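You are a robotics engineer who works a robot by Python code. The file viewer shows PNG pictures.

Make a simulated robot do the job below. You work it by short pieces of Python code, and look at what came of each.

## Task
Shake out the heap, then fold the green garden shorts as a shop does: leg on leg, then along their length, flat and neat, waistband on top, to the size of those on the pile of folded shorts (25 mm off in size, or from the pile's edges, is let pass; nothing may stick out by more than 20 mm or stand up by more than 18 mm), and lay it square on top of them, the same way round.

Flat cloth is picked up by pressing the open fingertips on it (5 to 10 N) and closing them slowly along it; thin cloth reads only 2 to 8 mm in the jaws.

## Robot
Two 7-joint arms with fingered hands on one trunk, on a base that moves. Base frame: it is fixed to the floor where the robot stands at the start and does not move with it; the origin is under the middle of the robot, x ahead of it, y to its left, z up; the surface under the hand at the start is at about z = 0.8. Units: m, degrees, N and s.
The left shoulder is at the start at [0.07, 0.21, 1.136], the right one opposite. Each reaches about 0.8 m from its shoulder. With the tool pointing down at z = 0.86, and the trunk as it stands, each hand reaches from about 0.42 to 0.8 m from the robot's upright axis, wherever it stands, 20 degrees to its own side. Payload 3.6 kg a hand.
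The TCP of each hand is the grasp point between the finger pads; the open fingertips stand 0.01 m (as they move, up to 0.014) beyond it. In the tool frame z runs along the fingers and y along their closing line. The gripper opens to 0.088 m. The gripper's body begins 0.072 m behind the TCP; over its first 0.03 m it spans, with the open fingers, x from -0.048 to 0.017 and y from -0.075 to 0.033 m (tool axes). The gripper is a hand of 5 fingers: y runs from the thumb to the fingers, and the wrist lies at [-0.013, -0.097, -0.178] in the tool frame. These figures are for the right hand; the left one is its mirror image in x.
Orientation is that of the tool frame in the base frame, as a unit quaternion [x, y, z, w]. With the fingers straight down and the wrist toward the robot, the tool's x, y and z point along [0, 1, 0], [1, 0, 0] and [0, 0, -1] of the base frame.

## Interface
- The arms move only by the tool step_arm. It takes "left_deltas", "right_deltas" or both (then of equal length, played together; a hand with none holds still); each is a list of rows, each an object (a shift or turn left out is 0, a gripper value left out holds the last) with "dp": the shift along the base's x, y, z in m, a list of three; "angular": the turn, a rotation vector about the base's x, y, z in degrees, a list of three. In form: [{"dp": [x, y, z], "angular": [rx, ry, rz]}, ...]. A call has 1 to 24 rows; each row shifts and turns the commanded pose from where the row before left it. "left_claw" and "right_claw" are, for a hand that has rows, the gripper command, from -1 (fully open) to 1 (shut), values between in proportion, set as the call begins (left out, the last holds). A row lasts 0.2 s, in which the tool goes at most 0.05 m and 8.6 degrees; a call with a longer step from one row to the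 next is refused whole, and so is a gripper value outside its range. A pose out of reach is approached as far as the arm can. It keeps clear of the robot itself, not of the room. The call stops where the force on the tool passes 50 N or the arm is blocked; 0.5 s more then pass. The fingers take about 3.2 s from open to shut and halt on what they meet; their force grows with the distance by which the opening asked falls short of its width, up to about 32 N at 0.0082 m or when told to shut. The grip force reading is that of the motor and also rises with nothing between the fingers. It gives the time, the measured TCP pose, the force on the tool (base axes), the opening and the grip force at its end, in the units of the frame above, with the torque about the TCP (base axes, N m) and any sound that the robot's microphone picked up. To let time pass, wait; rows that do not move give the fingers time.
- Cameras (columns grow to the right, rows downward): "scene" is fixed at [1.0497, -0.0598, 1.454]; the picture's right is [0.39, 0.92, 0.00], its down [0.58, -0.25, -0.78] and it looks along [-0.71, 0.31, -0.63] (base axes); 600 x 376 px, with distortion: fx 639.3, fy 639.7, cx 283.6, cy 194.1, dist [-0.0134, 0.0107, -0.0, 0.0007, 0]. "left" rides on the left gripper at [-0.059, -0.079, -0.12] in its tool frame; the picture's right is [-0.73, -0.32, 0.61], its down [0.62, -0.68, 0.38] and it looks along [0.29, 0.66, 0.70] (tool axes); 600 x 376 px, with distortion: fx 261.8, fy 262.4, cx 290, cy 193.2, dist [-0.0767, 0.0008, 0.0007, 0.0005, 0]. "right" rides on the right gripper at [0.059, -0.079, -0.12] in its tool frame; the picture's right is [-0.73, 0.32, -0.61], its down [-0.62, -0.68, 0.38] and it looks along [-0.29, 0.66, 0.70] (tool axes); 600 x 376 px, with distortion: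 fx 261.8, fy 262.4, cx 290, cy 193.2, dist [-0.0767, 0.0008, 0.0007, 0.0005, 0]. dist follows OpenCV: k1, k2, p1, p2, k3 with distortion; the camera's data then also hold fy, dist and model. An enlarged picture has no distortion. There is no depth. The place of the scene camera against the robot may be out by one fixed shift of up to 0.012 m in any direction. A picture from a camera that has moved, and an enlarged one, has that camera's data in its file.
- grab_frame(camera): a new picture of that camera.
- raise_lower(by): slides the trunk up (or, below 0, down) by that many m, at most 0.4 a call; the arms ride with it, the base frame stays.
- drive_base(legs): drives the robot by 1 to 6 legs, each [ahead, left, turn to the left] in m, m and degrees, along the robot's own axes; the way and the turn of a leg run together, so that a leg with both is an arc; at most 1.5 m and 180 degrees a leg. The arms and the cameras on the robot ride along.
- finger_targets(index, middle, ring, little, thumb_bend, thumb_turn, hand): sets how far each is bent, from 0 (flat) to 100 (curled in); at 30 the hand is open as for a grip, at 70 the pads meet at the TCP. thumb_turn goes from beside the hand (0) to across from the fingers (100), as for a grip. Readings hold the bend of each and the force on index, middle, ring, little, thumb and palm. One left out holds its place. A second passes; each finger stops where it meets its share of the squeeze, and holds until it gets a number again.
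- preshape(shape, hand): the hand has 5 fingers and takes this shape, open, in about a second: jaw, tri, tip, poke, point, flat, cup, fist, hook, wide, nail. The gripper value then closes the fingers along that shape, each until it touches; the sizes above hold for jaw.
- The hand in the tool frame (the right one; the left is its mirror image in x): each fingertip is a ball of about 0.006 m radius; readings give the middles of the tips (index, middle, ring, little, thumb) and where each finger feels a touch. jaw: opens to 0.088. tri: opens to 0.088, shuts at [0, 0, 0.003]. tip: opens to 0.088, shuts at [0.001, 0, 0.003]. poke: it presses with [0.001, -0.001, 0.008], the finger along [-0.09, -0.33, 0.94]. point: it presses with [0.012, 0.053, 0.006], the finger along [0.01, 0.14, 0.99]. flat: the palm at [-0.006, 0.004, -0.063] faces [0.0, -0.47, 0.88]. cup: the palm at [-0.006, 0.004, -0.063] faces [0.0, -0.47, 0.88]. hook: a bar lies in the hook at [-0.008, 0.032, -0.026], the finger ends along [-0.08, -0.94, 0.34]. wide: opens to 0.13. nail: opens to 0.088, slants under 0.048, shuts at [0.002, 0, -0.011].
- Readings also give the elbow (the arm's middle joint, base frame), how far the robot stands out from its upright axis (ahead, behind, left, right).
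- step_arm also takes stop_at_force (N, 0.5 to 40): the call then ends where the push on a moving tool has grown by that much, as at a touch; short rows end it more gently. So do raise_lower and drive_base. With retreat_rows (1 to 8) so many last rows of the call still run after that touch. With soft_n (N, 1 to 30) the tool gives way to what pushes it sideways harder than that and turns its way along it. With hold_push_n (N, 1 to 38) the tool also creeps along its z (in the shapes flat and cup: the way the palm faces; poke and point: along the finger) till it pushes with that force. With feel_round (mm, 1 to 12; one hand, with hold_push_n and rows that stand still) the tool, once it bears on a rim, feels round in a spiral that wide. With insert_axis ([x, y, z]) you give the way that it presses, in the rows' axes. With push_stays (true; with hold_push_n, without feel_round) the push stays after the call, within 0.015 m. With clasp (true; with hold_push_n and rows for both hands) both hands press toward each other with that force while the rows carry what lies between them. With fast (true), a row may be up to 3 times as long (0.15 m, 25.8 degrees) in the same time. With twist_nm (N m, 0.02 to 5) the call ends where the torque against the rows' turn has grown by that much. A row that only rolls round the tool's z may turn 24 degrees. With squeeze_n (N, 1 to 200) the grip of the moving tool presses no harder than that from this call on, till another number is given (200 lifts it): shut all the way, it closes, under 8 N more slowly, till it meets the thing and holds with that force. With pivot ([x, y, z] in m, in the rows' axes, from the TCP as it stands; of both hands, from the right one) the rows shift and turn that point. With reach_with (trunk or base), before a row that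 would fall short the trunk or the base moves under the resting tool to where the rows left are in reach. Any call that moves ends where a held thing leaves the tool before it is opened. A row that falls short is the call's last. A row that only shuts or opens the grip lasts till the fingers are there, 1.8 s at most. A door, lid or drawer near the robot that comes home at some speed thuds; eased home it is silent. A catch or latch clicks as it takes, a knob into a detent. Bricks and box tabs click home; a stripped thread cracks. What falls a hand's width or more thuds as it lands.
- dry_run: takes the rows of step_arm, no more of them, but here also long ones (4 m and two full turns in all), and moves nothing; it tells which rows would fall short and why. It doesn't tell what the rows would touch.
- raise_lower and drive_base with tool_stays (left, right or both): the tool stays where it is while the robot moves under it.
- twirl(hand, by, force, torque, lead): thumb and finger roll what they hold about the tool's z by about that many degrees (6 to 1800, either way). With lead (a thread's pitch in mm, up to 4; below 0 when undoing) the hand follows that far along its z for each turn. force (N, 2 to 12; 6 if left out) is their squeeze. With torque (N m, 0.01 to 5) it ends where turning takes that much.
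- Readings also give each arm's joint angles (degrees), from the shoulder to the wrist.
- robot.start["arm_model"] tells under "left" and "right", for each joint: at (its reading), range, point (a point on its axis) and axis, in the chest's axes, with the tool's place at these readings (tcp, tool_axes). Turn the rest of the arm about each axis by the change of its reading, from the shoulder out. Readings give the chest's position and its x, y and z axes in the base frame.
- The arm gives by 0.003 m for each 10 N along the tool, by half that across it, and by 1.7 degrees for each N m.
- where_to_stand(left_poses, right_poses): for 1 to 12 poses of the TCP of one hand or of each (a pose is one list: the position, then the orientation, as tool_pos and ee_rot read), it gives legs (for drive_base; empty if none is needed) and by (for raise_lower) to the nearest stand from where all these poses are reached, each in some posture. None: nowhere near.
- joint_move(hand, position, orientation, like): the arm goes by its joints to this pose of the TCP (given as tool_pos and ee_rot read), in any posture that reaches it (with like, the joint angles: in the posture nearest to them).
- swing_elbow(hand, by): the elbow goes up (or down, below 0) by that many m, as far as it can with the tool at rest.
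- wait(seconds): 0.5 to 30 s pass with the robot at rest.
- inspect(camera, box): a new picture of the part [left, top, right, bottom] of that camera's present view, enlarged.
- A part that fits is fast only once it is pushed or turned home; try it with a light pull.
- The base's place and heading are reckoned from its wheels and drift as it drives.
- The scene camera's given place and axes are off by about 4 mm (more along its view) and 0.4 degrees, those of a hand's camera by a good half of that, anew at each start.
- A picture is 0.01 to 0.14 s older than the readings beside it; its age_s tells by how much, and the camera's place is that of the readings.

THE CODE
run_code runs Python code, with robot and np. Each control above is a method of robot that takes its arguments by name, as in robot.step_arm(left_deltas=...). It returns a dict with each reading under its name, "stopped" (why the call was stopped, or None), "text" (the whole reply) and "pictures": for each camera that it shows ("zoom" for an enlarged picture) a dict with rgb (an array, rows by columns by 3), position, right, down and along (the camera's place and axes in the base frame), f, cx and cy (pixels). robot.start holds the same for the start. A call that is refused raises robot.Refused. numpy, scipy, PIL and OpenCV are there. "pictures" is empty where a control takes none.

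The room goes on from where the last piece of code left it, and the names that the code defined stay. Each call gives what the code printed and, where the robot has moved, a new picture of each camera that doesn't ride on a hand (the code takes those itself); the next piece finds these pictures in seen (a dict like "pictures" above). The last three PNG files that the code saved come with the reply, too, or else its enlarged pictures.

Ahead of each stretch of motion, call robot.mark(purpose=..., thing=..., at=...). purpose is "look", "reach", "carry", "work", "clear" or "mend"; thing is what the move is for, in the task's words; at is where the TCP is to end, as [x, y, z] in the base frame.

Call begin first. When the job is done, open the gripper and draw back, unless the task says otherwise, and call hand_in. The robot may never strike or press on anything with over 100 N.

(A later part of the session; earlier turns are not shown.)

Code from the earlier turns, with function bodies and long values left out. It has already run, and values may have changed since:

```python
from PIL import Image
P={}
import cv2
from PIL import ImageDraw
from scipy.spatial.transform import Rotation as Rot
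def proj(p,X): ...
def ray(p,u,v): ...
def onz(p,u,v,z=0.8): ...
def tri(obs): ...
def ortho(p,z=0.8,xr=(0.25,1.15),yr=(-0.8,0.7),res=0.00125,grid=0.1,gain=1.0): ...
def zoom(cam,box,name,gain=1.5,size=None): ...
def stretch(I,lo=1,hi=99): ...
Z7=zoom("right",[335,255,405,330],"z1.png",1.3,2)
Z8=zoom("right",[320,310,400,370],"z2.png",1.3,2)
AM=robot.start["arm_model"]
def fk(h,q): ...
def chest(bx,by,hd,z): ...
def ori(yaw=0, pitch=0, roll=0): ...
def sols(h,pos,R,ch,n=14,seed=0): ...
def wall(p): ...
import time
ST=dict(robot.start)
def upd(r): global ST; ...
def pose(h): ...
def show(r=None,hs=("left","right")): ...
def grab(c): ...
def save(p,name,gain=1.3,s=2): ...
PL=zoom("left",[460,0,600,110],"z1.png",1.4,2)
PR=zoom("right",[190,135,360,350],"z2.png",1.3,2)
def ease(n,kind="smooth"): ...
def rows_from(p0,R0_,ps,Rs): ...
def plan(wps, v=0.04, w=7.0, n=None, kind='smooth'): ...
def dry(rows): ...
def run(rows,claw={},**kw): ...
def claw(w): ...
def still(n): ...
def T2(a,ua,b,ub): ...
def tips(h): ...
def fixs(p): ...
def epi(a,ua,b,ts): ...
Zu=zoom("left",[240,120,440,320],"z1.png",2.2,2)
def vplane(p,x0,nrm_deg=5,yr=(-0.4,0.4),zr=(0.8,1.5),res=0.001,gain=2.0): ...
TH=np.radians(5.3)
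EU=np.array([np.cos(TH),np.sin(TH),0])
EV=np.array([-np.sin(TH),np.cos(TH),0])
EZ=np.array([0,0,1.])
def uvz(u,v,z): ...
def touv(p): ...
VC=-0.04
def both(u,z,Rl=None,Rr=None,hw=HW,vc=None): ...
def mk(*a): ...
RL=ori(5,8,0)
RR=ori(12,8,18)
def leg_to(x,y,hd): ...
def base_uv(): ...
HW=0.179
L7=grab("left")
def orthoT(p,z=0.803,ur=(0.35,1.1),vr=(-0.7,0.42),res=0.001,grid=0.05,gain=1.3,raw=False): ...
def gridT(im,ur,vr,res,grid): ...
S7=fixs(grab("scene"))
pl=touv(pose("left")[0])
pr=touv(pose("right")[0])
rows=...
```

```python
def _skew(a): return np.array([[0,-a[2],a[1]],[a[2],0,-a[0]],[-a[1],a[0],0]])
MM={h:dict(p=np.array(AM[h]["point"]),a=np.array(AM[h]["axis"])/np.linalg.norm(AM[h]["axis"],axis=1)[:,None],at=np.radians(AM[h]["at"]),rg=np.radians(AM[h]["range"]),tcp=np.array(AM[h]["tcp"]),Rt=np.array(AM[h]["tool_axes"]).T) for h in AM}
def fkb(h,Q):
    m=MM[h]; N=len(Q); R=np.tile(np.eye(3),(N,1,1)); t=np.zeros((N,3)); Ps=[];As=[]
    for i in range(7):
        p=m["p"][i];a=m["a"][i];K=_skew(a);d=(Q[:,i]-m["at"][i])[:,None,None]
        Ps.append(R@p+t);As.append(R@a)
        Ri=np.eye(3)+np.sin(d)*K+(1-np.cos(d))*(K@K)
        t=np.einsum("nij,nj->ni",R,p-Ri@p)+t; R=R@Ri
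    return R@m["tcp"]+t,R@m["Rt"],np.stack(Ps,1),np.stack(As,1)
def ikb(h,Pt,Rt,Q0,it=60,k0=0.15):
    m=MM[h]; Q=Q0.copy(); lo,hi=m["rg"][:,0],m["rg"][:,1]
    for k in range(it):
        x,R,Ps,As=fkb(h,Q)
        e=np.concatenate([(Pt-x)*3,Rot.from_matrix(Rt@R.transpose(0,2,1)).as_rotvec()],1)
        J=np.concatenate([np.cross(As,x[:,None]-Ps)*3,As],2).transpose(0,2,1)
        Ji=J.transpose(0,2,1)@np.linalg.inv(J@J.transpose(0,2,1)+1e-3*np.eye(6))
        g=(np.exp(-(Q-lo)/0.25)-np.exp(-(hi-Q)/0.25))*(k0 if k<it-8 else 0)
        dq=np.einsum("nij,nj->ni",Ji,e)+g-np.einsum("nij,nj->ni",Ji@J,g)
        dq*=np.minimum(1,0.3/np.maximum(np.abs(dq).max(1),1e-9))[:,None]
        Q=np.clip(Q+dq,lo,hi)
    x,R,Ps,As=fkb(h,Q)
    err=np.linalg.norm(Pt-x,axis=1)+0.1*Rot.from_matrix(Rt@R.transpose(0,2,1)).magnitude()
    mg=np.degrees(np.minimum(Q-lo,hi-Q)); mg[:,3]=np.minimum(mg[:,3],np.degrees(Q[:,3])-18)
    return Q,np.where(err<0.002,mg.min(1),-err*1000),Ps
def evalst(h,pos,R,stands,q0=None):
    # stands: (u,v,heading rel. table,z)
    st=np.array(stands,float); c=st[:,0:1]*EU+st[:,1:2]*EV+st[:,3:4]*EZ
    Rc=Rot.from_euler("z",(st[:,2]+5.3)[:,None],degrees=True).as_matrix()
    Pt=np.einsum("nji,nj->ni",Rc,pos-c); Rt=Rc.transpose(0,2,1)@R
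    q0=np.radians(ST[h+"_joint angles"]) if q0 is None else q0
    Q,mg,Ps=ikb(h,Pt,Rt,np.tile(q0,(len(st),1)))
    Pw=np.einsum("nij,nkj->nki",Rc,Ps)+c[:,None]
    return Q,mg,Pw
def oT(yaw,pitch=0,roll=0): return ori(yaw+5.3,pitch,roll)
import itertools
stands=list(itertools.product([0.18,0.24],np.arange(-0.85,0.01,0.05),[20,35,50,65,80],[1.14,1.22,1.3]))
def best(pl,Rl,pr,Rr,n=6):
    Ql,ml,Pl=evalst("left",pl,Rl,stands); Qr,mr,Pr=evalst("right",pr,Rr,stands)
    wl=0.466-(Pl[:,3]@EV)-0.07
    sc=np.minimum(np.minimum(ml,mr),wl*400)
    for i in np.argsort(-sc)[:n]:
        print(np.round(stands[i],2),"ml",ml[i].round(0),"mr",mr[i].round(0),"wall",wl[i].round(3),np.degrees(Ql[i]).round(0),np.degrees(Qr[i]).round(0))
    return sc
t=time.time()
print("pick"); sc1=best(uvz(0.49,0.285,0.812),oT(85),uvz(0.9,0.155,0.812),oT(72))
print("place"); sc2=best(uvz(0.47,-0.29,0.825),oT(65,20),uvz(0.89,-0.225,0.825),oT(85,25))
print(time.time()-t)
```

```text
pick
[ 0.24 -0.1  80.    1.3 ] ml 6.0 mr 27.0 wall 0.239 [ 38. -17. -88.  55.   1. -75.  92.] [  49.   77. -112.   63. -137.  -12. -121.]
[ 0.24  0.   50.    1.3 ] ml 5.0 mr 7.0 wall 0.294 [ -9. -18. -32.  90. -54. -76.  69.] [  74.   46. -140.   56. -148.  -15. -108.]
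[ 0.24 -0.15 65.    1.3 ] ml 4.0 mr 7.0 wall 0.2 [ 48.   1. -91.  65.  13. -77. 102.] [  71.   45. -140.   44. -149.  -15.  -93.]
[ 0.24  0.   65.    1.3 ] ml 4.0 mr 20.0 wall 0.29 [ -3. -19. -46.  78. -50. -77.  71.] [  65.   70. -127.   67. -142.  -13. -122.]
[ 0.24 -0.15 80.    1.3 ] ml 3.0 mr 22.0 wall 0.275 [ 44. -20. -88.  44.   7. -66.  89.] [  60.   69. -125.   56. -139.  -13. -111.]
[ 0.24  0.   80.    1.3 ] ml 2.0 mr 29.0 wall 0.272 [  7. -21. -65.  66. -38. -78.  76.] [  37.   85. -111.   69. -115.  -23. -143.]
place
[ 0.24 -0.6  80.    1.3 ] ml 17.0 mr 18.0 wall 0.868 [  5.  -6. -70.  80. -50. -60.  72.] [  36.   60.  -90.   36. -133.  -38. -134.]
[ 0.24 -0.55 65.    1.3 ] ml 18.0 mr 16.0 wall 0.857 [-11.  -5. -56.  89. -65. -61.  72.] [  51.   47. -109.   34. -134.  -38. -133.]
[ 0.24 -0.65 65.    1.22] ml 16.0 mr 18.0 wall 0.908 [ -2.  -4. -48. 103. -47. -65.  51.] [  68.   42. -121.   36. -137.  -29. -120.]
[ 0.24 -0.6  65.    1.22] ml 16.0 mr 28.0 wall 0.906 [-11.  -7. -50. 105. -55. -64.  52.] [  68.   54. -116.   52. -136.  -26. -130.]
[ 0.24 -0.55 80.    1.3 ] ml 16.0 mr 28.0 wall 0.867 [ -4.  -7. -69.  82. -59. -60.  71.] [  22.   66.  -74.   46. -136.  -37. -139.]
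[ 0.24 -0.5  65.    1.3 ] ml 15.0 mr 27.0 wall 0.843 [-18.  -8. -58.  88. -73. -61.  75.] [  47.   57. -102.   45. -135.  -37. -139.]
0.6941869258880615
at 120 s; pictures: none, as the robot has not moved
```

```python
stands=list(itertools.product([0.15,0.24],np.arange(-0.8,0.06,0.05),[0,15,30,45,60,75],[1.14,1.22,1.3,1.38]))
print("pick")
for yl,rl in [(85,0),(70,0),(60,0),(70,-10),(85,-12),(-90,0),(-60,0)]:
    print("left yaw",yl,rl); best(uvz(0.49,0.285,0.812),oT(yl,0,rl),uvz(0.9,0.155,0.812),oT(72),n=3)
print("place")
for yl,pl_,rl in [(65,20,0),(50,25,0),(65,25,-25),(85,25,-35)]:
    print("left",yl,pl_,rl); best(uvz(0.47,-0.29,0.825),oT(yl,pl_,rl),uvz(0.89,-0.225,0.825),oT(85,25),n=3)
```

```text
pick
left yaw 85 0
[ 0.24 -0.15 75.    1.3 ] ml 10.0 mr 15.0 wall 0.25 [ 45. -12. -89.  52.   9. -71.  93.] [  66.   62. -132.   54. -142.  -13. -106.]
[ 0.24 -0.2  75.    1.3 ] ml 7.0 mr 10.0 wall 0.298 [ 48. -16. -87.  38.  12. -61.  88.] [  67.   52. -137.   42. -148.  -16.  -91.]
[ 0.24  0.05 60.    1.38] ml 6.0 mr 23.0 wall 0.21 [  2. -15. -56.  62. -45. -75.  94.] [  46.   54. -120.   41. -138.  -26. -123.]
left yaw 70 0
[ 0.24 -0.15 75.    1.3 ] ml 16.0 mr 15.0 wall 0.238 [ 45.  -7. -88.  59.   9. -63.  80.] [  66.   62. -132.   54. -142.  -13. -106.]
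[ 0.24 -0.1  75.    1.3 ] ml 11.0 mr 22.0 wall 0.204 [ 40.  -6. -88.  67.   4. -70.  83.] [  62.   70. -125.   61. -139.  -12. -117.]
[ 0.24  0.   60.    1.38] ml 10.0 mr 17.0 wall 0.173 [ 16.  -2. -71.  68. -24. -71.  88.] [  49.   47. -125.   35. -140.  -24. -116.]
left yaw 60 0
[ 0.24 -0.1  75.    1.3 ] ml 17.0 mr 22.0 wall 0.195 [ 41.  -3. -89.  70.   6. -64.  75.] [  62.   70. -125.   61. -139.  -12. -117.]
[ 0.24 -0.15 75.    1.3 ] ml 19.0 mr 15.0 wall 0.23 [ 45.  -4. -88.  62.  11. -57.  71.] [  66.   62. -132.   54. -142.  -13. -106.]
[ 0.24  0.   60.    1.38] ml 15.0 mr 17.0 wall 0.15 [ 19.   2. -76.  72. -19. -66.  83.] [  49.   47. -125.   35. -140.  -24. -116.]
left yaw 70 -10
[ 0.24 -0.1  75.    1.3 ] ml 19.0 mr 22.0 wall 0.203 [ 37.  -0. -85.  73.   2. -62.  86.] [  62.   70. -125.   61. -139.  -12. -117.]
[ 0.24  0.   60.    1.38] ml 18.0 mr 17.0 wall 0.159 [ 15.   4. -73.  74. -22. -63.  95.] [  49.   47. -125.   35. -140.  -24. -116.]
[ 0.24  0.05 60.    1.38] ml 16.0 mr 23.0 wall 0.153 [  8.   0. -70.  74. -31. -65.  94.] [  46.   54. -120.   41. -138.  -26. -123.]
left yaw 85 -12
[ 0.24 -0.15 75.    1.3 ] ml 17.0 mr 15.0 wall 0.249 [ 40.  -4. -83.  62.   2. -64.  97.] [  66.   62. -132.   54. -142.  -13. -106.]
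[ 0.24  0.   60.    1.38] ml 13.0 mr 17.0 wall 0.198 [  9.  -2. -64.  70. -32. -68. 104.] [  49.   47. -125.   35. -140.  -24. -116.]
[ 0.24  0.05 60.    1.38] ml 13.0 mr 23.0 wall 0.195 [  1.  -7. -61.  70. -42. -68. 103.] [  46.   54. -120.   41. -138.  -26. -123.]
left yaw -90 0
[ 0.24  0.05 60.    1.38] ml 11.0 mr 23.0 wall 0.055 [  45.  -12.  -99.   31.  103.  -65. -115.] [  46.   54. -120.   41. -138.  -26. -123.]
[ 0.24 -0.05 60.    1.3 ] ml 10.0 mr 10.0 wall 0.081 [  60.   -4. -106.   40.  119.  -71. -116.] [  72.   55. -137.   58. -144.  -12. -111.]
[ 0.24  0.   60.    1.3 ] ml 16.0 mr 14.0 wall 0.025 [  60.   -1. -106.   54.  114.  -65. -106.] [  70.   63. -133.   64. -143.  -13. -118.]
left yaw -60 0
[ 0.24  0.   60.    1.38] ml 24.0 mr 17.0 wall 0.061 [ 44.   1. -92.  46.  99. -50. -91.] [  49.   47. -125.   35. -140.  -24. -116.]
[ 0.24  0.   75.    1.3 ] ml 13.0 mr 36.0 wall 0.073 [ 53. -10. -99.  50. 102. -57. -86.] [  43.   82. -110.   69. -128.  -17. -135.]
[ 0.24  0.05 75.    1.3 ] ml 15.0 mr 30.0 wall 0.027 [  50.   -8. -100.   61.   94.  -54.  -75.] [  37.   85. -110.   70. -121.  -23. -142.]
place
left 65 20 0
[ 0.24 -0.55 75.    1.3 ] ml 16.0 mr 26.0 wall 0.863 [ -6.  -7. -65.  85. -61. -60.  71.] [  35.   62.  -89.   44. -135.  -37. -138.]
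[ 0.24 -0.6  60.    1.22] ml 16.0 mr 26.0 wall 0.904 [-13.  -7. -46. 108. -57. -64.  52.] [  70.   45. -121.   45. -137.  -28. -126.]
[ 0.24 -0.65 75.    1.22] ml 15.0 mr 29.0 wall 0.9 [  5.  -5. -58.  96. -42. -66.  53.] [  62.   61. -110.   50. -135.  -26. -129.]
left 50 25 0
[ 0.24 -0.55 75.    1.3 ] ml 27.0 mr 26.0 wall 0.809 [  2.   4. -74.  89. -54. -53.  72.] [  35.   62.  -89.   44. -135.  -37. -138.]
[ 0.24 -0.5  75.    1.3 ] ml 25.0 mr 27.0 wall 0.802 [ -5.   2. -74.  89. -62. -53.  72.] [  22.   68.  -76.   51. -137.  -38. -141.]
[ 0.24 -0.5  60.    1.22] ml 24.0 mr 25.0 wall 0.822 [-20.   1. -59. 111. -64. -57.  56.] [  67.   63. -114.   64. -139.  -27. -136.]
left 65 25 -25
[ 0.24 -0.65 75.    1.22] ml 34.0 mr 29.0 wall 0.819 [ 17.  14. -70. 101. -31. -47.  84.] [  62.   61. -110.   50. -135.  -26. -129.]
[ 0.24 -0.45 60.    1.3 ] ml 29.0 mr 27.0 wall 0.738 [-15.   7. -68.  93. -78. -52. 108.] [  48.   57. -106.   48. -137.  -39. -140.]
[ 0.24 -0.6  75.    1.22] ml 31.0 mr 27.0 wall 0.807 [ 10.  12. -71. 105. -38. -50.  83.] [  54.   70. -100.   60. -137.  -25. -134.]
left 85 25 -35
[ 0.24 -0.65 75.    1.22] ml 30.0 mr 29.0 wall 0.877 [  7.   7. -65.  97. -51. -51. 100.] [  62.   61. -110.   50. -135.  -26. -129.]
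[ 0.24 -0.6  75.    1.22] ml 28.0 mr 27.0 wall 0.87 [ -1.   5. -65. 100. -59. -52. 100.] [  54.   70. -100.   60. -137.  -25. -134.]
[ 0.24 -0.55 60.    1.22] ml 27.0 mr 27.0 wall 0.846 [-17.   5. -56. 107. -74. -54. 104.] [  69.   55. -117.   57. -137.  -26. -132.]
at 120 s; pictures: none, as the robot has not moved
```

```python
def cam_at(h,p,R,like):
    sx=-1 if h=="left" else 1
    q=dict(like); p0,R0_=POSE0[h]; c0=P[h]
    Rrel=R@R0_.T
    q["position"]=p+Rrel@(c0["position"]-p0)
    for k in("right","down","along"): q[k]=Rrel@c0[k]
    return q
POSE0={h:(np.array(robot.start[h+"_tool_pos"]),Rot.from_quat(robot.start[h+"_ee_rot"]).as_matrix()) for h in("left","right")}
c=cam_at("left",np.array([0.6104,0.1383,1.1937]),ori(-14.2,0,-73.8),Zu)
print([touv(onz(c,u/2,v/2)) for u,v in [(565,185),(648,270),(345,393)]])
print("leg",touv(onz(L7,650/2,680/2,0.74)),touv(onz(L7,525/2,710/2,0.8)))
path=[(0.204+0.036*s,-0.1625+0.04*s,-4.8+80*s,1.3) for s in np.linspace(0,1,9)]
for h,opts in dict(left=[((0.62,0.15,1.1),25,10),((0.6,0.2,1.1),30,15),((0.65,0.1,1.1),20,20),((0.58,0.22,1.08),40,20)],right=[((0.82,-0.15,1.1),25,10),((0.8,-0.1,1.1),35,10),((0.84,-0.12,1.12),30,20)]).items():
    for p_,y_,pi in opts:
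        q=np.radians(ST[h+"_joint angles"]); out=[];wl=[]
        for s in path:
            Q,m,Pw=evalst(h,uvz(*p_),oT(y_,pi),[s],q); q=Q[0]; out.append(m[0]); wl.append(0.466-Pw[0,3]@EV-0.07)
        print(h,p_,y_,pi,np.round(out),round(min(wl),3),np.degrees(q).round(0))
```

```text
[array([ 1.1783, -1.1372,  0.8   ]), array([ 0.9853, -1.1441,  0.8   ]), array([ 0.88  , -0.3869,  0.8   ])]
leg [0.4257 0.2905 0.74  ] [0.4284 0.3645 0.8   ]
left (0.62, 0.15, 1.1) 25 10 [-22.  -8.   7.  13.  18.  21.  23.  14.   5.] 0.044 [  94.  -18. -101.   91.   48.  -58.   76.]
left (0.6, 0.2, 1.1) 30 15 [-46. -13.   0.   8.  13.  17.  21.  21.  12.] 0.03 [  94.  -11. -103.   95.   39.  -58.   83.]
left (0.65, 0.1, 1.1) 20 20 [-31. -13.   3.   8.  13.  16.  17.   9.   1.] 0.067 [ 82. -22. -98.  92.  28. -62.  76.]
left (0.58, 0.22, 1.08) 40 20 [-46. -48. -53.  -4.   4.   8.  12.  14.  12.] 0.032 [  94.  -11. -108.   99.   29.  -66.   99.]
right (0.82, -0.15, 1.1) 25 10 [ 36.  35.  30.  25.  18.  11.   7.   5. -97.] 0.763 [  60.  147. -103.  138. -151.   21. -100.]
right (0.8, -0.1, 1.1) 35 10 [ 32.  39.  33.  27.  18.  10.   5.   3. -60.] 0.768 [  63.  147. -100.  141. -145.   23. -111.]
right (0.84, -0.12, 1.12) 30 20 [  31.   24.   20.   17.   16.   12.    8.    6. -103.] 0.783 [  74.  147. -102.  138. -152.   23. -110.]
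at 120 s; pictures: none, as the robot has not moved
```

```python
pl=touv(pose("left")[0]); pr=touv(pose("right")[0])
robot.mark(purpose="clear",thing="waistband of the green garden shorts",at=list(map(float,uvz(pl[0],pl[1],1.0))))
run({"left":still(2)+[{"dp":list(map(float,uvz(0.003,0.001,0.002)))}]*4+[{"dp":list(map(float,uvz(0.001,0.002,0.008)))}]*2,
     "right":still(2)+[{"dp":list(map(float,uvz(0.002,-0.001,0.002)))}]*4+[{"dp":list(map(float,uvz(0.001,-0.002,0.008)))}]*2},{"left":claw(0.05),"right":claw(0.05)})
show(); a=grab("left"); b=grab("right")
Image.fromarray(np.clip(np.hstack([a["rgb"],b["rgb"]])*1.6,0,255).astype(np.uint8)).save("a.png")
```

```text
>> ["left joints allow a turn about the tool's z of: [30.0, -70.0]", "right joints allow a turn about the tool's z of: [30.0, 0.0]"]
t 124.1 stopped None base [0.2183, -0.143, 0.5] chest z 1.1352
  left [0.9024 0.2395 0.8459] ypr [ 4.9 -0.1  0.1] F [0.4, -0.1, 0.1] w 0.0514 g 0.1 ff [0.0, 0.1, 0.0, 0.1, 0.1, 0.0]
     q [66.2, 44.0, -65.2, 57.3, 60.4, -51.5, 18.7] elbow [0.51, 0.263, 1.05] wall 0.26
  right [ 0.9368 -0.1361  0.8462] ypr [12.  -0.1 14. ] F [0.1, 0.1, 0.5] w 0.0494 g 0.0 ff [0.1, 0.0, 0.0, 0.0, 0.1, 0.0]
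     q [83.9, 2.6, -109.1, 35.1, -80.4, 34.7, -153.2] elbow [0.596, -0.337, 1.093] wall 0.868
at 124 s; pictures: scene, a.png
```

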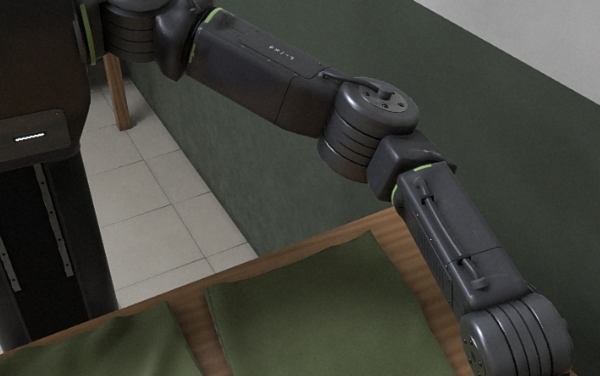

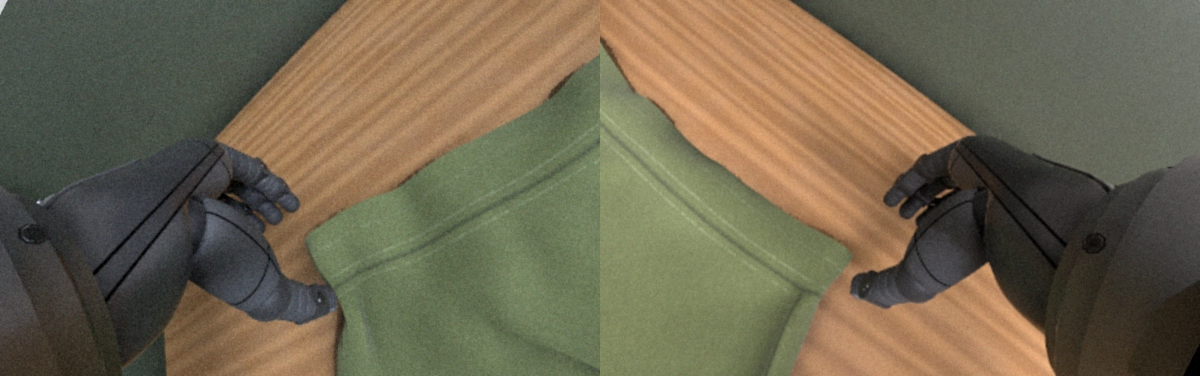

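```python
WL0=a; WR0=b
r=upd(robot.raise_lower(by=0.165)); show()
La=grab("left");Ra=grab("right")
STAND1=(0.24,-0.12,75)
def rel_to_now(p,R,stand):
    # pose wanted at 'stand' -> the same pose relative to the robot as it stands now
    c1=uvz(stand[0],stand[1],0); R1=Rot.from_euler("z",stand[2]+5.3,degrees=True).as_matrix()
    b=ST["robot x, y, heading"]; c0=np.array([b[0],b[1],0]); R0b=Rot.from_euler("z",b[2],degrees=True).as_matrix()
    M=R0b@R1.T
    return c0+M@(p-c1),M@R
tl=rel_to_now(uvz(0.48,0.26,1.08),oT(68,12,-8),STAND1); tr=rel_to_now(uvz(0.88,0.12,1.08),oT(72,5),STAND1)
print(touv(tl[0]),touv(tr[0]))
rows=plan({"left":[(uvz(0.74,-0.05,1.12),oT(-5,6,-4)),tl],"right":[(uvz(0.78,-0.47,1.1),oT(0,3,7)),tr]},v=0.045)
dry(rows)
```

```text
t 126.8 stopped None base [0.2183, -0.143, 0.5] chest z 1.3013
  left [0.9026 0.2397 1.01  ] ypr [ 4.9 -0.1  0.1] F [-0.1, -0.2, -0.4] w 0.0514 g 0.1 ff [0.0, 0.1, 0.0, 0.0, 0.1, 0.0]
     q [66.7, 44.2, -66.7, 57.3, 61.1, -50.8, 19.1] elbow [0.51, 0.264, 1.217] wall 0.259
  right [ 0.9376 -0.1356  1.01  ] ypr [12.  -0.1 14. ] F [0.0, 0.2, 0.2] w 0.0494 g 0.0 ff [0.0, 0.0, 0.1, 0.1, 0.1, 0.0]
     q [83.3, 2.5, -108.0, 34.6, -81.4, 34.9, -153.4] elbow [0.596, -0.336, 1.256] wall 0.867
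[ 0.6207 -0.3315  1.08  ] [ 0.5537 -0.7499  1.08  ]
dry: 17 rows: right hand would fall short: row 15, 16 (row 15: joint 7 at its end (1 is at the shoulder); short by 0.007 m and 0.0 degrees; another posture of the arm reaches the last pose; with reach_with the robot looks for a place from which the rows are in reach)
at 127 s; pictures: scene
```

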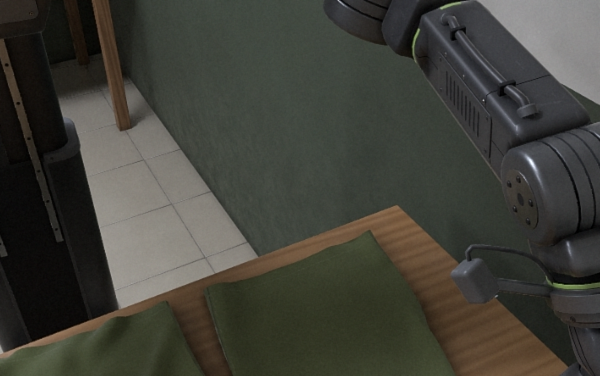

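```python
for yaw,pit,rol,midyaw,z in [(62,5,0,-10,1.08),(62,0,8,-15,1.05),(72,0,10,-20,1.05),(66,-5,0,-20,1.02),(55,0,0,-20,1.05)]:
    tr=rel_to_now(uvz(0.88,0.12,z),oT(yaw,pit,rol),STAND1); pk=rel_to_now(uvz(0.9,0.155,0.812),oT(72,0,0),STAND1)
    print(yaw,pit,rol,midyaw,z)
    dry(plan({"right":[(uvz(0.78,-0.47,1.08),oT(midyaw,0,14)),tr,pk]},v=0.045))
```

```text
62 5 0 -10 1.08
dry: 29 rows: right hand would fall short: row 13, 14 (row 13: joint 7 at its end (1 is at the shoulder); short by 0.011 m and 1.0 degrees; another posture of the arm reaches the last pose; with reach_with the robot looks for a place from which the rows are in reach)
62 0 8 -15 1.05
dry: 27 rows: right hand would fall short: row 11, 12, 13, 14 (row 11: joint 7 at its end (1 is at the shoulder); short by 0.052 m and 4.0 degrees; another posture of the arm reaches the last pose; with reach_with the robot looks for a place from which the rows are in reach)
72 0 10 -20 1.05
dry: 27 rows: right hand would fall short: row 9, 10, 11, 12, 13, 14 (row 9: joint 7 at its end (1 is at the shoulder); short by 0.045 m and 2.0 degrees; another posture of the arm reaches the last pose; with reach_with the robot looks for a place from which the rows are in reach)
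66 -5 0 -20 1.02
dry: 25 rows: right hand would fall short: row 11, 12, 13 (row 11: joint 7 at its end (1 is at the shoulder); short by 0.03 m and 2.0 degrees; another posture of the arm reaches the last pose; with reach_with the robot looks for a place from which the rows are in reach)
55 0 0 -20 1.05
dry: 27 rows: right hand would fall short: row 13, 14 (row 13: joint 7 at its end (1 is at the shoulder); short by 0.065 m and 3.0 degrees; another posture of the arm reaches the last pose; with reach_with the robot looks for a place from which the rows are in reach)
at 127 s; pictures: scene
```

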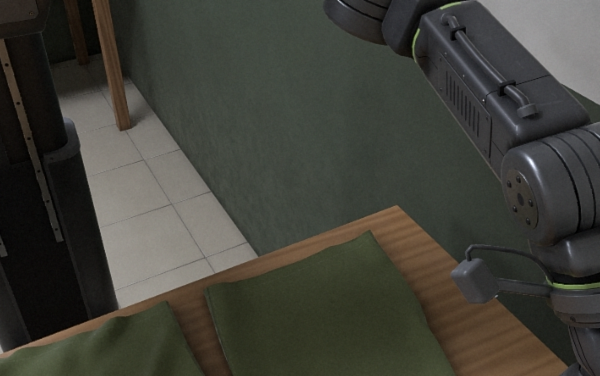

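```python
for fin,mid,z,mz in [((72,0,-8),(0,0,0),1.08,1.1),((72,0,0),(10,0,0),1.12,1.14),((72,-5,-5),(5,-5,0),1.15,1.15),((72,0,0),(0,0,5),1.16,1.16),((72,15,0),(5,20,5),1.08,1.1)]:
    tr=rel_to_now(uvz(0.86,0.11,z),oT(*fin),STAND1); pk=rel_to_now(uvz(0.9,0.155,0.812),oT(72,0,0),STAND1)
    print(fin,mid,z)
    dry(plan({"right":[(uvz(0.74,-0.47,mz),oT(*mid)),tr,pk]},v=0.045))
```

```text
(72, 0, -8) (0, 0, 0) 1.08
dry: 29 rows: right hand would fall short: row 13, 14, 15 (row 13: joint 7 at its end (1 is at the shoulder); short by 0.037 m and 1.0 degrees; another posture of the arm reaches the last pose; with reach_with the robot looks for a place from which the rows are in reach)
(72, 0, 0) (10, 0, 0) 1.12
dry: 31 rows: right hand would fall short: row 9, 10, 11, 12, 13, 14, 15, 16 (row 9: joint 7 at its end (1 is at the shoulder); short by 0.02 m and 1.0 degrees; another posture of the arm reaches the last pose; with reach_with the robot looks for a place from which the rows are in reach)
(72, -5, -5) (5, -5, 0) 1.15
dry: 33 rows: right hand would fall short: row 10, 11, 12, 13, 14, 15, 16, 17 (row 10: joint 7 at its end (1 is at the shoulder); short by 0.023 m and 1.0 degrees; another posture of the arm reaches the last pose; with reach_with the robot looks for a place from which the rows are in reach)
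(72, 0, 0) (0, 0, 5) 1.16
dry: 33 rows: right hand would fall short: row 10, 11, 12, 13, 14, 15, 16, 17 (row 10: joint 7 at its end (1 is at the shoulder); short by 0.033 m and 1.0 degrees; another posture of the arm reaches the last pose; with reach_with the robot looks for a place from which the rows are in reach)
(72, 15, 0) (5, 20, 5) 1.08
dry: 29 rows: right hand would fall short: row 14, 15 (row 14: joint 1 at its end (1 is at the shoulder); short by 0.071 m and 3.0 degrees; another posture of the arm reaches the last pose; with reach_with the robot looks for a place from which the rows are in reach)
at 127 s; pictures: scene
```

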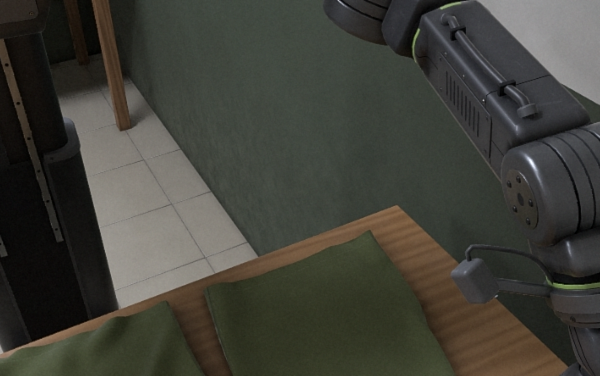

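```python
q=np.radians([62,70,-125,61,-139,-12,-117])
for z in (0.812,0.86,0.92,0.98,1.04):
    Q,m,Pw=evalst("right",uvz(0.89,0.14,z),oT(72,0,0),[STAND1+(1.301,)],q); q=Q[0]; print(z,np.degrees(q).round(0),m.round(0),touv(Pw[0,3]))
qR=np.degrees(q)
q=np.radians([40,-4,-83,62,2,-64,97])
for z in (0.812,0.92,1.04,1.1):
    Q,m,Pw=evalst("left",uvz(0.48,0.27,z),oT(70,0 if z<0.9 else 12,-8),[STAND1+(1.301,)],q); q=Q[0]; print(z,np.degrees(q).round(0),m.round(0),touv(Pw[0,3]))
```

```text
0.812 [  61.   71. -123.   64. -136.   -9. -121.] [24.] [ 0.7586 -0.0846  1.227 ]
0.86 [  84.   76. -142.   74. -146.   -6. -111.] [5.] [ 0.767  -0.1009  1.2694]
0.92 [ 117.   86. -147.   74. -164.  -20.  -45.] [-298.] [ 0.7664 -0.1486  1.2955]
0.98 [ -33.  115.  -24.   91. -139.   -8. -106.] [25.] [ 0.7571 -0.1008  1.3847]
1.04 [ -27.  127.  -34.   95. -129.  -14. -107.] [20.] [ 0.7333 -0.0828  1.4422]
0.812 [ 40.   1. -88.  73.   4. -64.  88.] [17.] [0.1309 0.1846 1.068 ]
0.92 [ 32.   3. -75.  95. -12. -78.  76.] [3.] [0.1085 0.1617 1.0457]
1.04 [  6. -23. -43. 108. -33. -81.  29.] [-3.] [0.2015 0.0139 1.0311]
1.1 [ 10. -23. -42. 112. -35. -81.  22.] [-53.] [0.2053 0.0298 1.0346]
at 127 s; pictures: none, as the robot has not moved
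```

```python
def enum(h,pos,R,stand,N=300,seed=0):
    m=MM[h]; rng=np.random.default_rng(seed)
    Q0=rng.uniform(m["rg"][:,0],m["rg"][:,1],(N,7))
    c=uvz(stand[0],stand[1],stand[3]); Rc=Rot.from_euler("z",stand[2]+5.3,degrees=True).as_matrix()
    Q,mg,Ps=ikb(h,np.tile(Rc.T@(pos-c),(N,1)),np.tile(Rc.T@R,(N,1,1)),Q0,it=50,k0=0.0)
    ok=mg>0.5; E=Ps[:,3]@Rc.T+c
    return np.degrees(Q[ok]),mg[ok],E[ok]
def lst(h,pos,R,stand,k=7):
    Q,mg,E=enum(h,pos,R,stand)
    sel=(Q[:,2]<20)
    Q,mg,E=Q[sel],mg[sel],E[sel]
    o=np.argsort(E[:,2])
    for i in o[np.linspace(0,len(o)-1,min(k,len(o))).astype(int)] if len(o) else []:
        print("    ",Q[i].round(0),round(mg[i]),touv(E[i]).round(2))
for st in [(0.24,-0.12,75,1.3),(0.24,-0.12,60,1.25)]:
    for z in (0.812,0.95):
        print(st,z); lst("right",uvz(0.9,0.155,z),oT(72),st)
```

```text
(0.24, -0.12, 75, 1.3) 0.812
     [  4.  37.  20.  59.  57. -49. -41.] 32 [ 0.66 -0.12  1.07]
     [  5.  59. -22.  59.  89. -28. -31.] 41 [ 0.72 -0.14  1.14]
     [ 24.  68. -62.  59. 121. -15. -40.] 41 [ 0.74 -0.12  1.18]
     [ 33.  69. -76.  59. 136. -12. -50.] 28 [ 0.75 -0.11  1.19]
     [  50.   69. -105.   59.   -0.   10.   98.] 41 [ 0.75 -0.09  1.21]
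     [  62.   68. -123.   59. -147.  -11. -108.] 17 [ 0.76 -0.07  1.22]
     [  73.   63. -146.   59.   64.   16.   53.] 1 [ 0.75 -0.04  1.23]
(0.24, -0.12, 75, 1.3) 0.95
     [-10.  57.  18.  83.  66. -55. -15.] 26 [ 0.71 -0.18  1.14]
     [-19.  82.  -3.  83.  89. -30.  -7.] 47 [ 0.76 -0.18  1.25]
     [ 50.  89. -83.  83.  99. -21.  -8.] 58 [ 0.76 -0.16  1.28]
     [  94.   89. -128.   83.  -79.   20.  171.] 1 [ 0.76 -0.16  1.28]
     [-46. 105.  -4.  83. -26.   8. 133.] 20 [ 0.77 -0.11  1.33]
     [-48. 111.  -9.  83.  29.   8.  85.] 18 [ 0.76 -0.09  1.35]
     [-55. 124. -19.  83.  79.  20.  50.] 11 [ 0.75 -0.03  1.37]
(0.24, -0.12, 60, 1.25) 0.812
     [ 26.  21.  19.  59.  34. -63. -44.] 18 [ 0.64 -0.1   1.01]
     [ 25.  38. -11.  59.  57. -51. -30.] 30 [ 0.68 -0.15  1.04]
     [ 29.  46. -30.  59.  69. -43. -24.] 38 [ 0.7  -0.16  1.07]
     [ 40.  54. -57.  59. -97.  32. 160.] 12 [ 0.73 -0.16  1.11]
     [ 60.  57. -95.  59. -73.  20. 158.] 14 [ 0.75 -0.14  1.15]
     [  68.   56. -109.   59.  -60.   16.  152.] 20 [ 0.75 -0.13  1.17]
     [  84.   48. -144.   59.   15.   10.   98.] 3 [ 0.75 -0.09  1.2 ]
(0.24, -0.12, 60, 1.25) 0.95
     [  27.   35.    7.   79. -136.   78.  156.] 3 [ 0.68 -0.14  1.04]
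     [  27.   46.   -7.   79. -124.   69.  164.] 8 [ 0.71 -0.17  1.07]
     [ 34.  59. -30.  79.  69. -57.  -8.] 24 [ 0.74 -0.19  1.12]
     [ 54.  68. -63.  79.  81. -44.  -4.] 37 [ 0.75 -0.2   1.18]
     [ 104.   64. -134.   79.  108.  -23.   -7.] 13 [ 0.76 -0.17  1.27]
     [-63. 127.  17.  79. 154. -12. -38.] 3 [ 0.75 -0.13  1.31]
     [-61. 144.  -6.  79.  59.  18.  76.] 3 [ 0.73 -0.06  1.35]
at 127 s; pictures: none, as the robot has not moved
```

```python
def chk(v0,hd,zt,trav,yl=78,u0=0.24):
    S1=(u0,v0,hd,zt); S2=(u0,v0-trav,hd,zt)
    Lp=[(uvz(0.485,0.28,0.90),oT(yl,0,-8),S1),(uvz(0.485,0.285,0.812),oT(yl,0,-8),S1),(uvz(0.48,0.16,0.95),oT(70,25,-20),S1),(uvz(0.47,-0.29,0.825),oT(65,25,-25),S2)]
    Rp=[(uvz(0.9,0.15,0.90),oT(72),S1),(uvz(0.9,0.155,0.812),oT(72),S1),(uvz(0.9,0.125,0.88),oT(80,10),S1),(uvz(0.89,-0.225,0.825),oT(88,25),S2)]
    out=[]
    for h,pp,q in(("left",Lp,[40,-4,-83,62,2,-64,97]),("right",Rp,[20,75,-45,80,95,-28,-15])):
        q=np.radians(q); ms=[]
        for p_,R_,s in pp:
            Q,m,Pw=evalst(h,p_,R_,[s],q); q=Q[0]; ms.append(int(round(m[0])))
        out.append(ms); out.append(np.degrees(q).round(0))
    print(v0,hd,zt,trav,*out)
for v0 in (-0.18,-0.22,-0.26):
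    for hd in (60,75):
        for zt in (1.2,1.26):
            chk(v0,hd,zt,0.35)
```

```text
-0.18 60 1.2 0.35 [13, 14, -42, 18] [ -2.  16. -69. 117. -53. -63.  88.] [32, 38, 47, 44] [ 26.  52. -30.  62. 120. -35. -73.]
-0.18 60 1.26 0.35 [10, 16, 14, 33] [-15.  10. -56. 105. -63. -45.  90.] [37, 23, 46, 27] [ 27.  41. -22.  45. 118. -41. -88.]
-0.18 75 1.2 0.35 [15, 18, -19, 20] [  7.  11. -80. 111. -45. -61.  85.] [43, 51, 36, 40] [-13.  58.   8.  70. 124. -34. -76.]
-0.18 75 1.26 0.35 [12, 20, 11, 31] [ -4.   8. -70.  99. -55. -45.  88.] [49, 40, 45, 39] [ -3.  48.   7.  57. 121. -41. -87.]
-0.22 60 1.2 0.35 [14, 18, -32, 18] [  4.  20. -68. 117. -46. -63.  89.] [31, 26, 46, 36] [ 34.  47. -34.  54. 117. -35. -73.]
-0.22 60 1.26 0.35 [12, 20, 9, 34] [ -7.  14. -57. 105. -56. -47.  91.] [33, -7, 38, 16] [ 36.  35. -24.  34. 115. -42. -90.]
-0.22 75 1.2 0.35 [16, 21, -19, 20] [ 16.  13. -82. 110. -38. -61.  89.] [38, 44, 56, 41] [ -1.  58.  -3.  66. 123. -33. -74.]
-0.22 75 1.26 0.35 [15, 20, 9, 34] [  7.  11. -74.  98. -48. -47.  92.] [44, 31, 51, 33] [  7.  48.  -1.  51. 120. -39. -87.]
-0.26 60 1.2 0.35 [15, 22, -33, 18] [ 11.  24. -69. 116. -39. -63.  92.] [28, -4, 38, 26] [ 41.  39. -35.  44. 113. -37. -75.]
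-0.26 60 1.26 0.35 [14, 25, 5, 30] [  4.  20. -64. 104. -48. -51.  97.] [17, -41, -1391, -1327] [ 125.  147.   95.    2.  164.  -81. -172.]
-0.26 75 1.2 0.35 [17, 21, 3, 21] [ 25.  15. -84. 108. -32. -60.  93.] [35, 34, 52, 42] [ 12.  56. -13.  60. 121. -33. -73.]
-0.26 75 1.26 0.35 [19, 17, 11, 33] [ 16.  13. -78.  96. -42. -48.  97.] [40, 16, 43, 25] [ 18.  45.  -7.  43. 119. -40. -88.]
at 127 s; pictures: none, as the robot has not moved
```

```python
S8=fixs(grab("scene"))
HM={}
def handmask(h):
    m=np.ones((376,600),np.uint8)*255
    poly=np.array([(0,180),(130,150),(200,130),(235,140),(305,185),(305,215),(285,235),(300,275),(360,310),(360,360),(290,350),(200,300),(180,340),(125,376),(0,376)])
    if h=="right": poly=np.c_[585-poly[:,0],poly[:,1]]; poly[poly[:,0]>580,0]=600
    cv2.fillPoly(m,[poly.astype(np.int32)],0); return np.dstack([m]*3)
def mosaic(lst,z=0.805,ur=(0.38,1.0),vr=(-0.66,0.40),res=0.001,grid=0.05):
    acc=None
    for p,h,g in lst:
        im=orthoT(p,z,ur,vr,res,gain=g,raw=True)
        q=dict(p); q["rgb"]=handmask(h) if h else np.full_like(p["rgb"],255)
        mk_=orthoT(q,z,ur,vr,res,gain=1,raw=True)[...,0]>250
        if acc is None: acc=np.zeros_like(im)
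        acc[mk_]=im[mk_]
    return gridT(acc,ur,vr,res,grid)
mosaic([(La,"left",1.5),(Ra,"right",1.5),(S8,None,2.0)]).save("a.png")
zoom("scene",[0,270,240,376],"z1.png",2.6,2);
```

```text
z1.png (377, 600, 3)
at 127 s; pictures: a.png, z1.png
```

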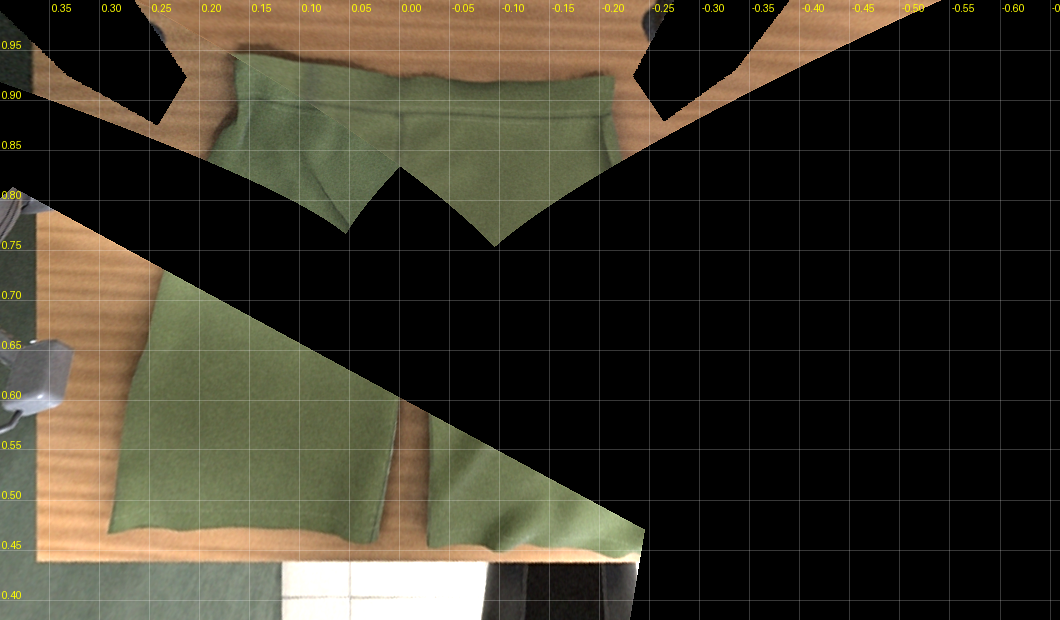

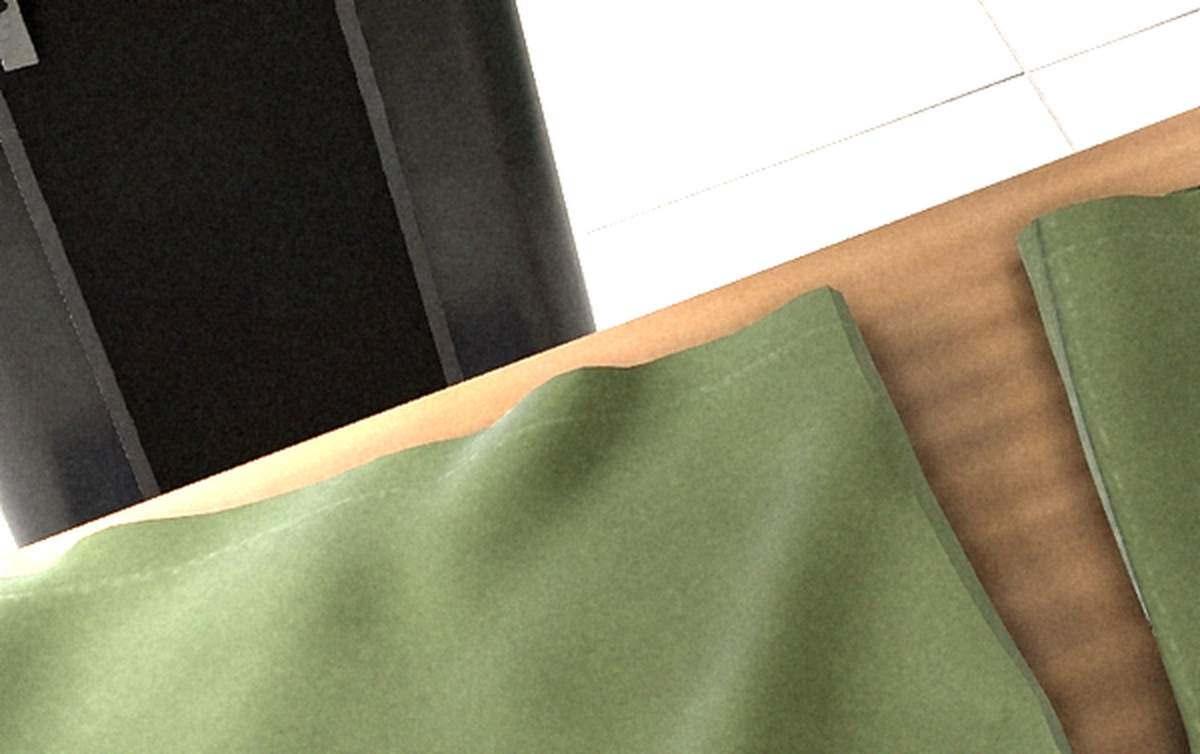

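```python
STAND1=(0.24,-0.23,75)
tl=rel_to_now(uvz(0.485,0.27,0.98),oT(72,10,-10),STAND1); tr=rel_to_now(uvz(0.89,0.13,0.98),oT(72,0),STAND1)
print(touv(tl[0]),touv(tr[0]))
Q,m,Pw=evalst("right",uvz(0.89,0.13,0.98),oT(72,0),[STAND1+(1.301,)],np.radians([20,75,-45,80,95,-28,-15])); print(np.degrees(Q).round(0),m)
robot.mark(purpose="reach",thing="left side seam of the green garden shorts",at=list(map(float,uvz(0.91,0.16,0.812))))
r=upd(robot.joint_move(hand="right",position=list(map(float,tr[0])),orientation=list(map(float,Rot.from_matrix(tr[1]).as_quat())),like=list(map(float,np.degrees(Q[0]))))); show(hs=["right"])
rows=plan({"left":[(uvz(0.78,-0.05,1.02),oT(-4,5,-5)),tl]},v=0.045)
if dry(rows):
    run(rows); show()
Lb=grab("left"); Rb=grab("right"); save(Lb,"a.png",1.4); save(Rb,"b.png",1.3)
```

```text
[ 0.7396 -0.3151  0.98  ] [ 0.6736 -0.7385  0.98  ]
[[ 35.  76. -48.  77.  80. -39.   1.]] [42.0097]
t 130.8 stopped None base [0.2183, -0.143, 0.5] chest z 1.3019
  right [ 0.7387 -0.6733  0.9804] ypr [-2.8 -0.2  0.1] F [0.2, 0.3, 0.2] w 0.0494 g 0.0 ff [0.0, 0.0, 0.1, 0.0, 0.0, 0.0]
     q [33.4, 77.3, -47.4, 79.1, 80.3, -38.1, 2.6] elbow [0.359, -0.647, 1.239] wall 1.156
dry: 14 rows: every row is in reach
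  >> ["left joints allow a turn about the tool's z of: [60.0, -10.0]"]
t 134.8 stopped None base [0.2183, -0.143, 0.5] chest z 1.3013
  left [ 0.7655 -0.2442  0.9798] ypr [ -2.5  10.  -10. ] F [-0.9, -0.9, 0.7] w 0.0514 g 0.0 ff [0.0, 0.1, 0.1, 0.1, 0.0, 0.0]
     q [54.0, 7.6, -77.4, 88.8, 10.8, -73.0, 79.9] elbow [0.541, 0.082, 1.126] wall 0.444
  right [ 0.7389 -0.6736  0.9802] ypr [-2.8 -0.2  0.1] F [-0.1, 0.0, 0.0] w 0.0494 g 0.1 ff [0.1, 0.0, 0.0, 0.0, 0.0, 0.0]
     q [33.5, 77.4, -47.4, 79.4, 80.0, -38.2, 3.0] elbow [0.359, -0.647, 1.239] wall 1.156
at 135 s; pictures: scene, a.png, b.png
```

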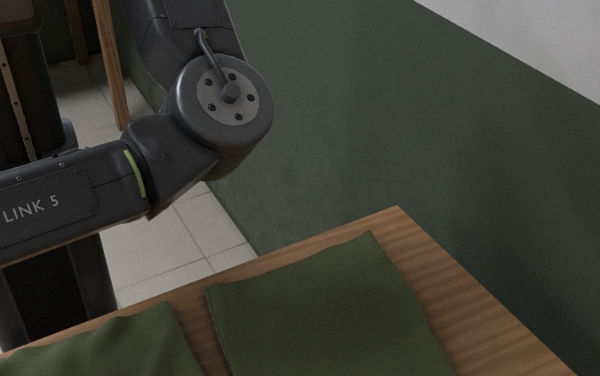

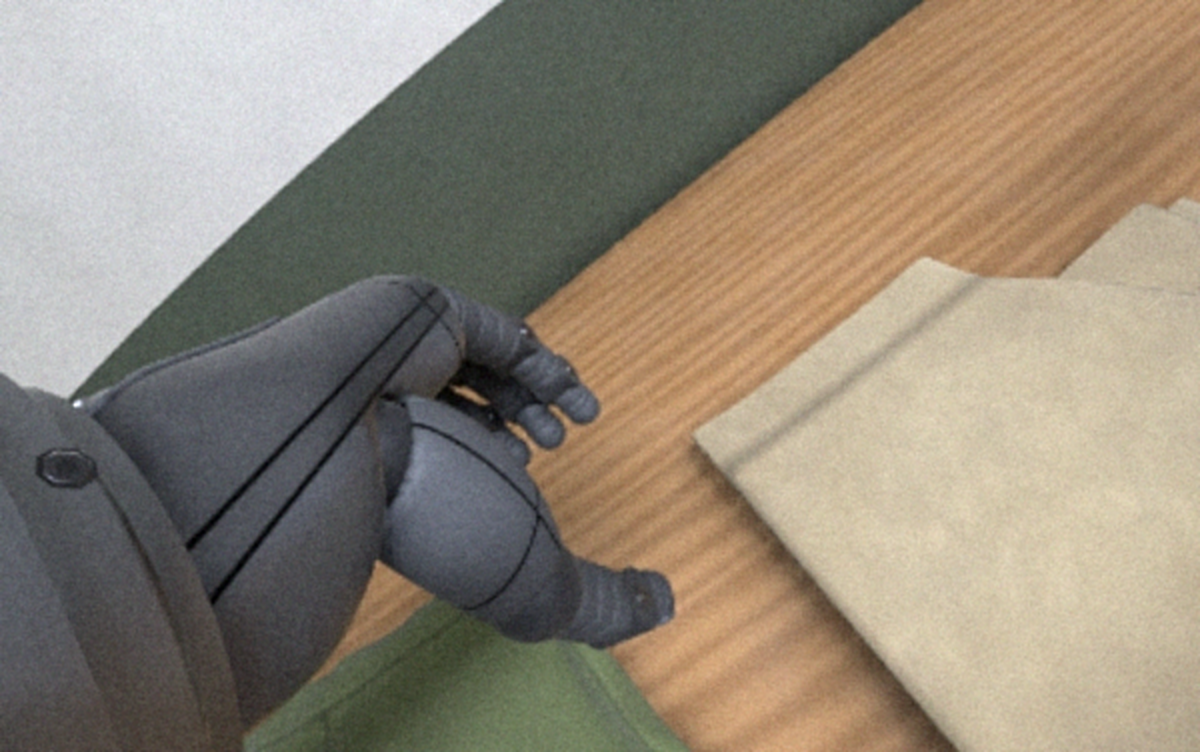

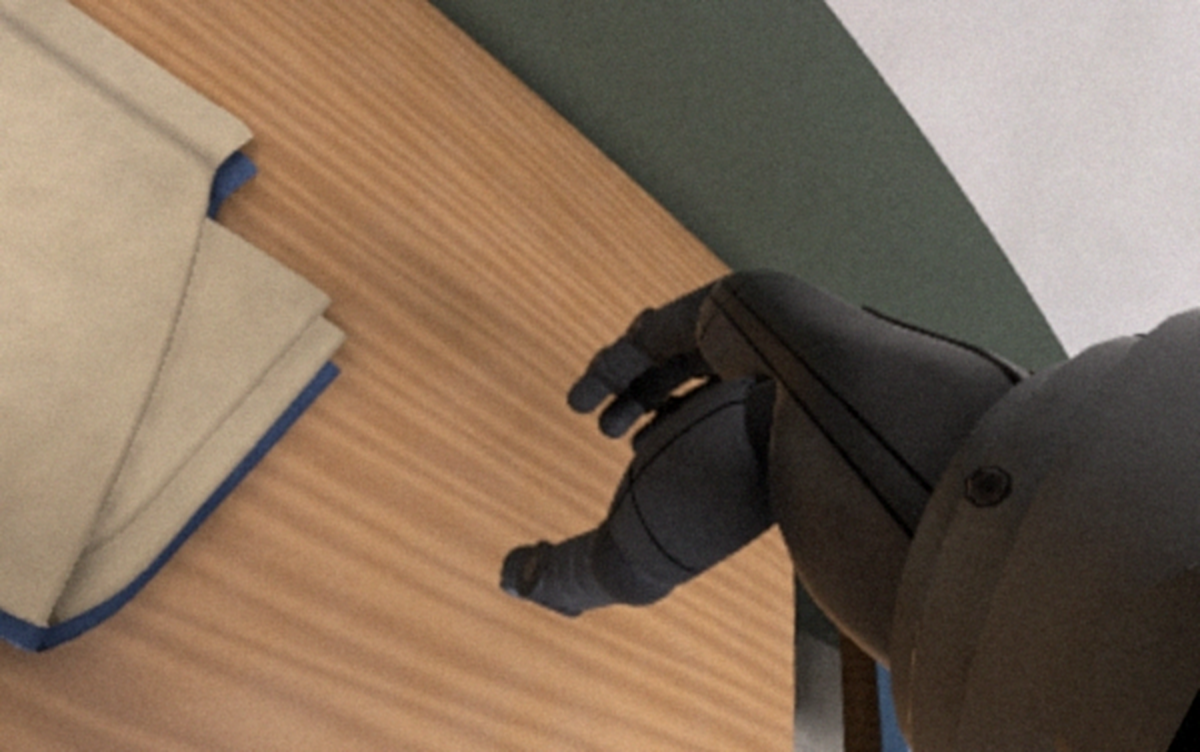

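```python
PZ=zoom("right",[0,50,190,340],"z1.png",1.3,2)
for nm,a,b in [("waist R",(925,257),(252,135)),("band R",(982,276),(218,168)),("hem up",(1143,204),(331,300)),("hem low",(1182,198),(346,336))]:
    X,res=T2(Lb,a,Rb,b); print(nm,touv(X),res)
X,res=tri([(Lb,693/2,432/2),(PL,160/2,433/2),(PR,557/2,51/2)]); print("waist L",touv(X),res)
X,res=tri([(Rb,48/2,628/2),(PR,793/2,686/2),(Z8,885/2,603/2)]); print("near R",touv(X),res)
X,res=tri([(Rb,331/2,300/2),(Z7,795/2,218/2)]); print("hem up",touv(X),res)
X,res=tri([(PR,557/2,51/2),(PL,160/2,433/2)]); print("waist L old",touv(X),res)
mosaic([(Lb,"left",1.3),(Rb,"right",1.4)],z=0.828,ur=(0.55,0.98),vr=(-0.7,-0.15),res=0.0006).save("a.png")
```

```text
z1.png (377, 600, 3)
waist R [ 0.8629 -0.5486  0.8231] [array([-0.1, -0.2]), array([-0.1,  0.2])]
band R [ 0.8245 -0.5516  0.8233] [array([-0.8, -0.9]), array([-0.8,  1. ])]
hem up [ 0.7896 -0.6449  0.8229] [array([-1., -1.]), array([-0.9,  1.1])]
hem low [ 0.7763 -0.663   0.8197] [array([-0.9, -0.9]), array([-0.8,  1. ])]
waist L [ 0.8597 -0.3571  0.8338] [array([ 1.1, -0.6]), array([ 0.9, -0.2]), array([-1. , -1.3])]
near R [ 0.5948 -0.6293  0.8276] [array([-0.1,  0.1]), array([0.2, 0.4]), array([-0.7, -1.3])]
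hem up [ 0.7903 -0.6451  0.8245] [array([-0. ,  0.1]), array([ 0.1, -0.1])]
waist L old [ 0.8636 -0.3601  0.8295] [array([ 0.1, -0.1]), array([0.1, 0.2])]
at 135 s; pictures: z1.png, a.png
```

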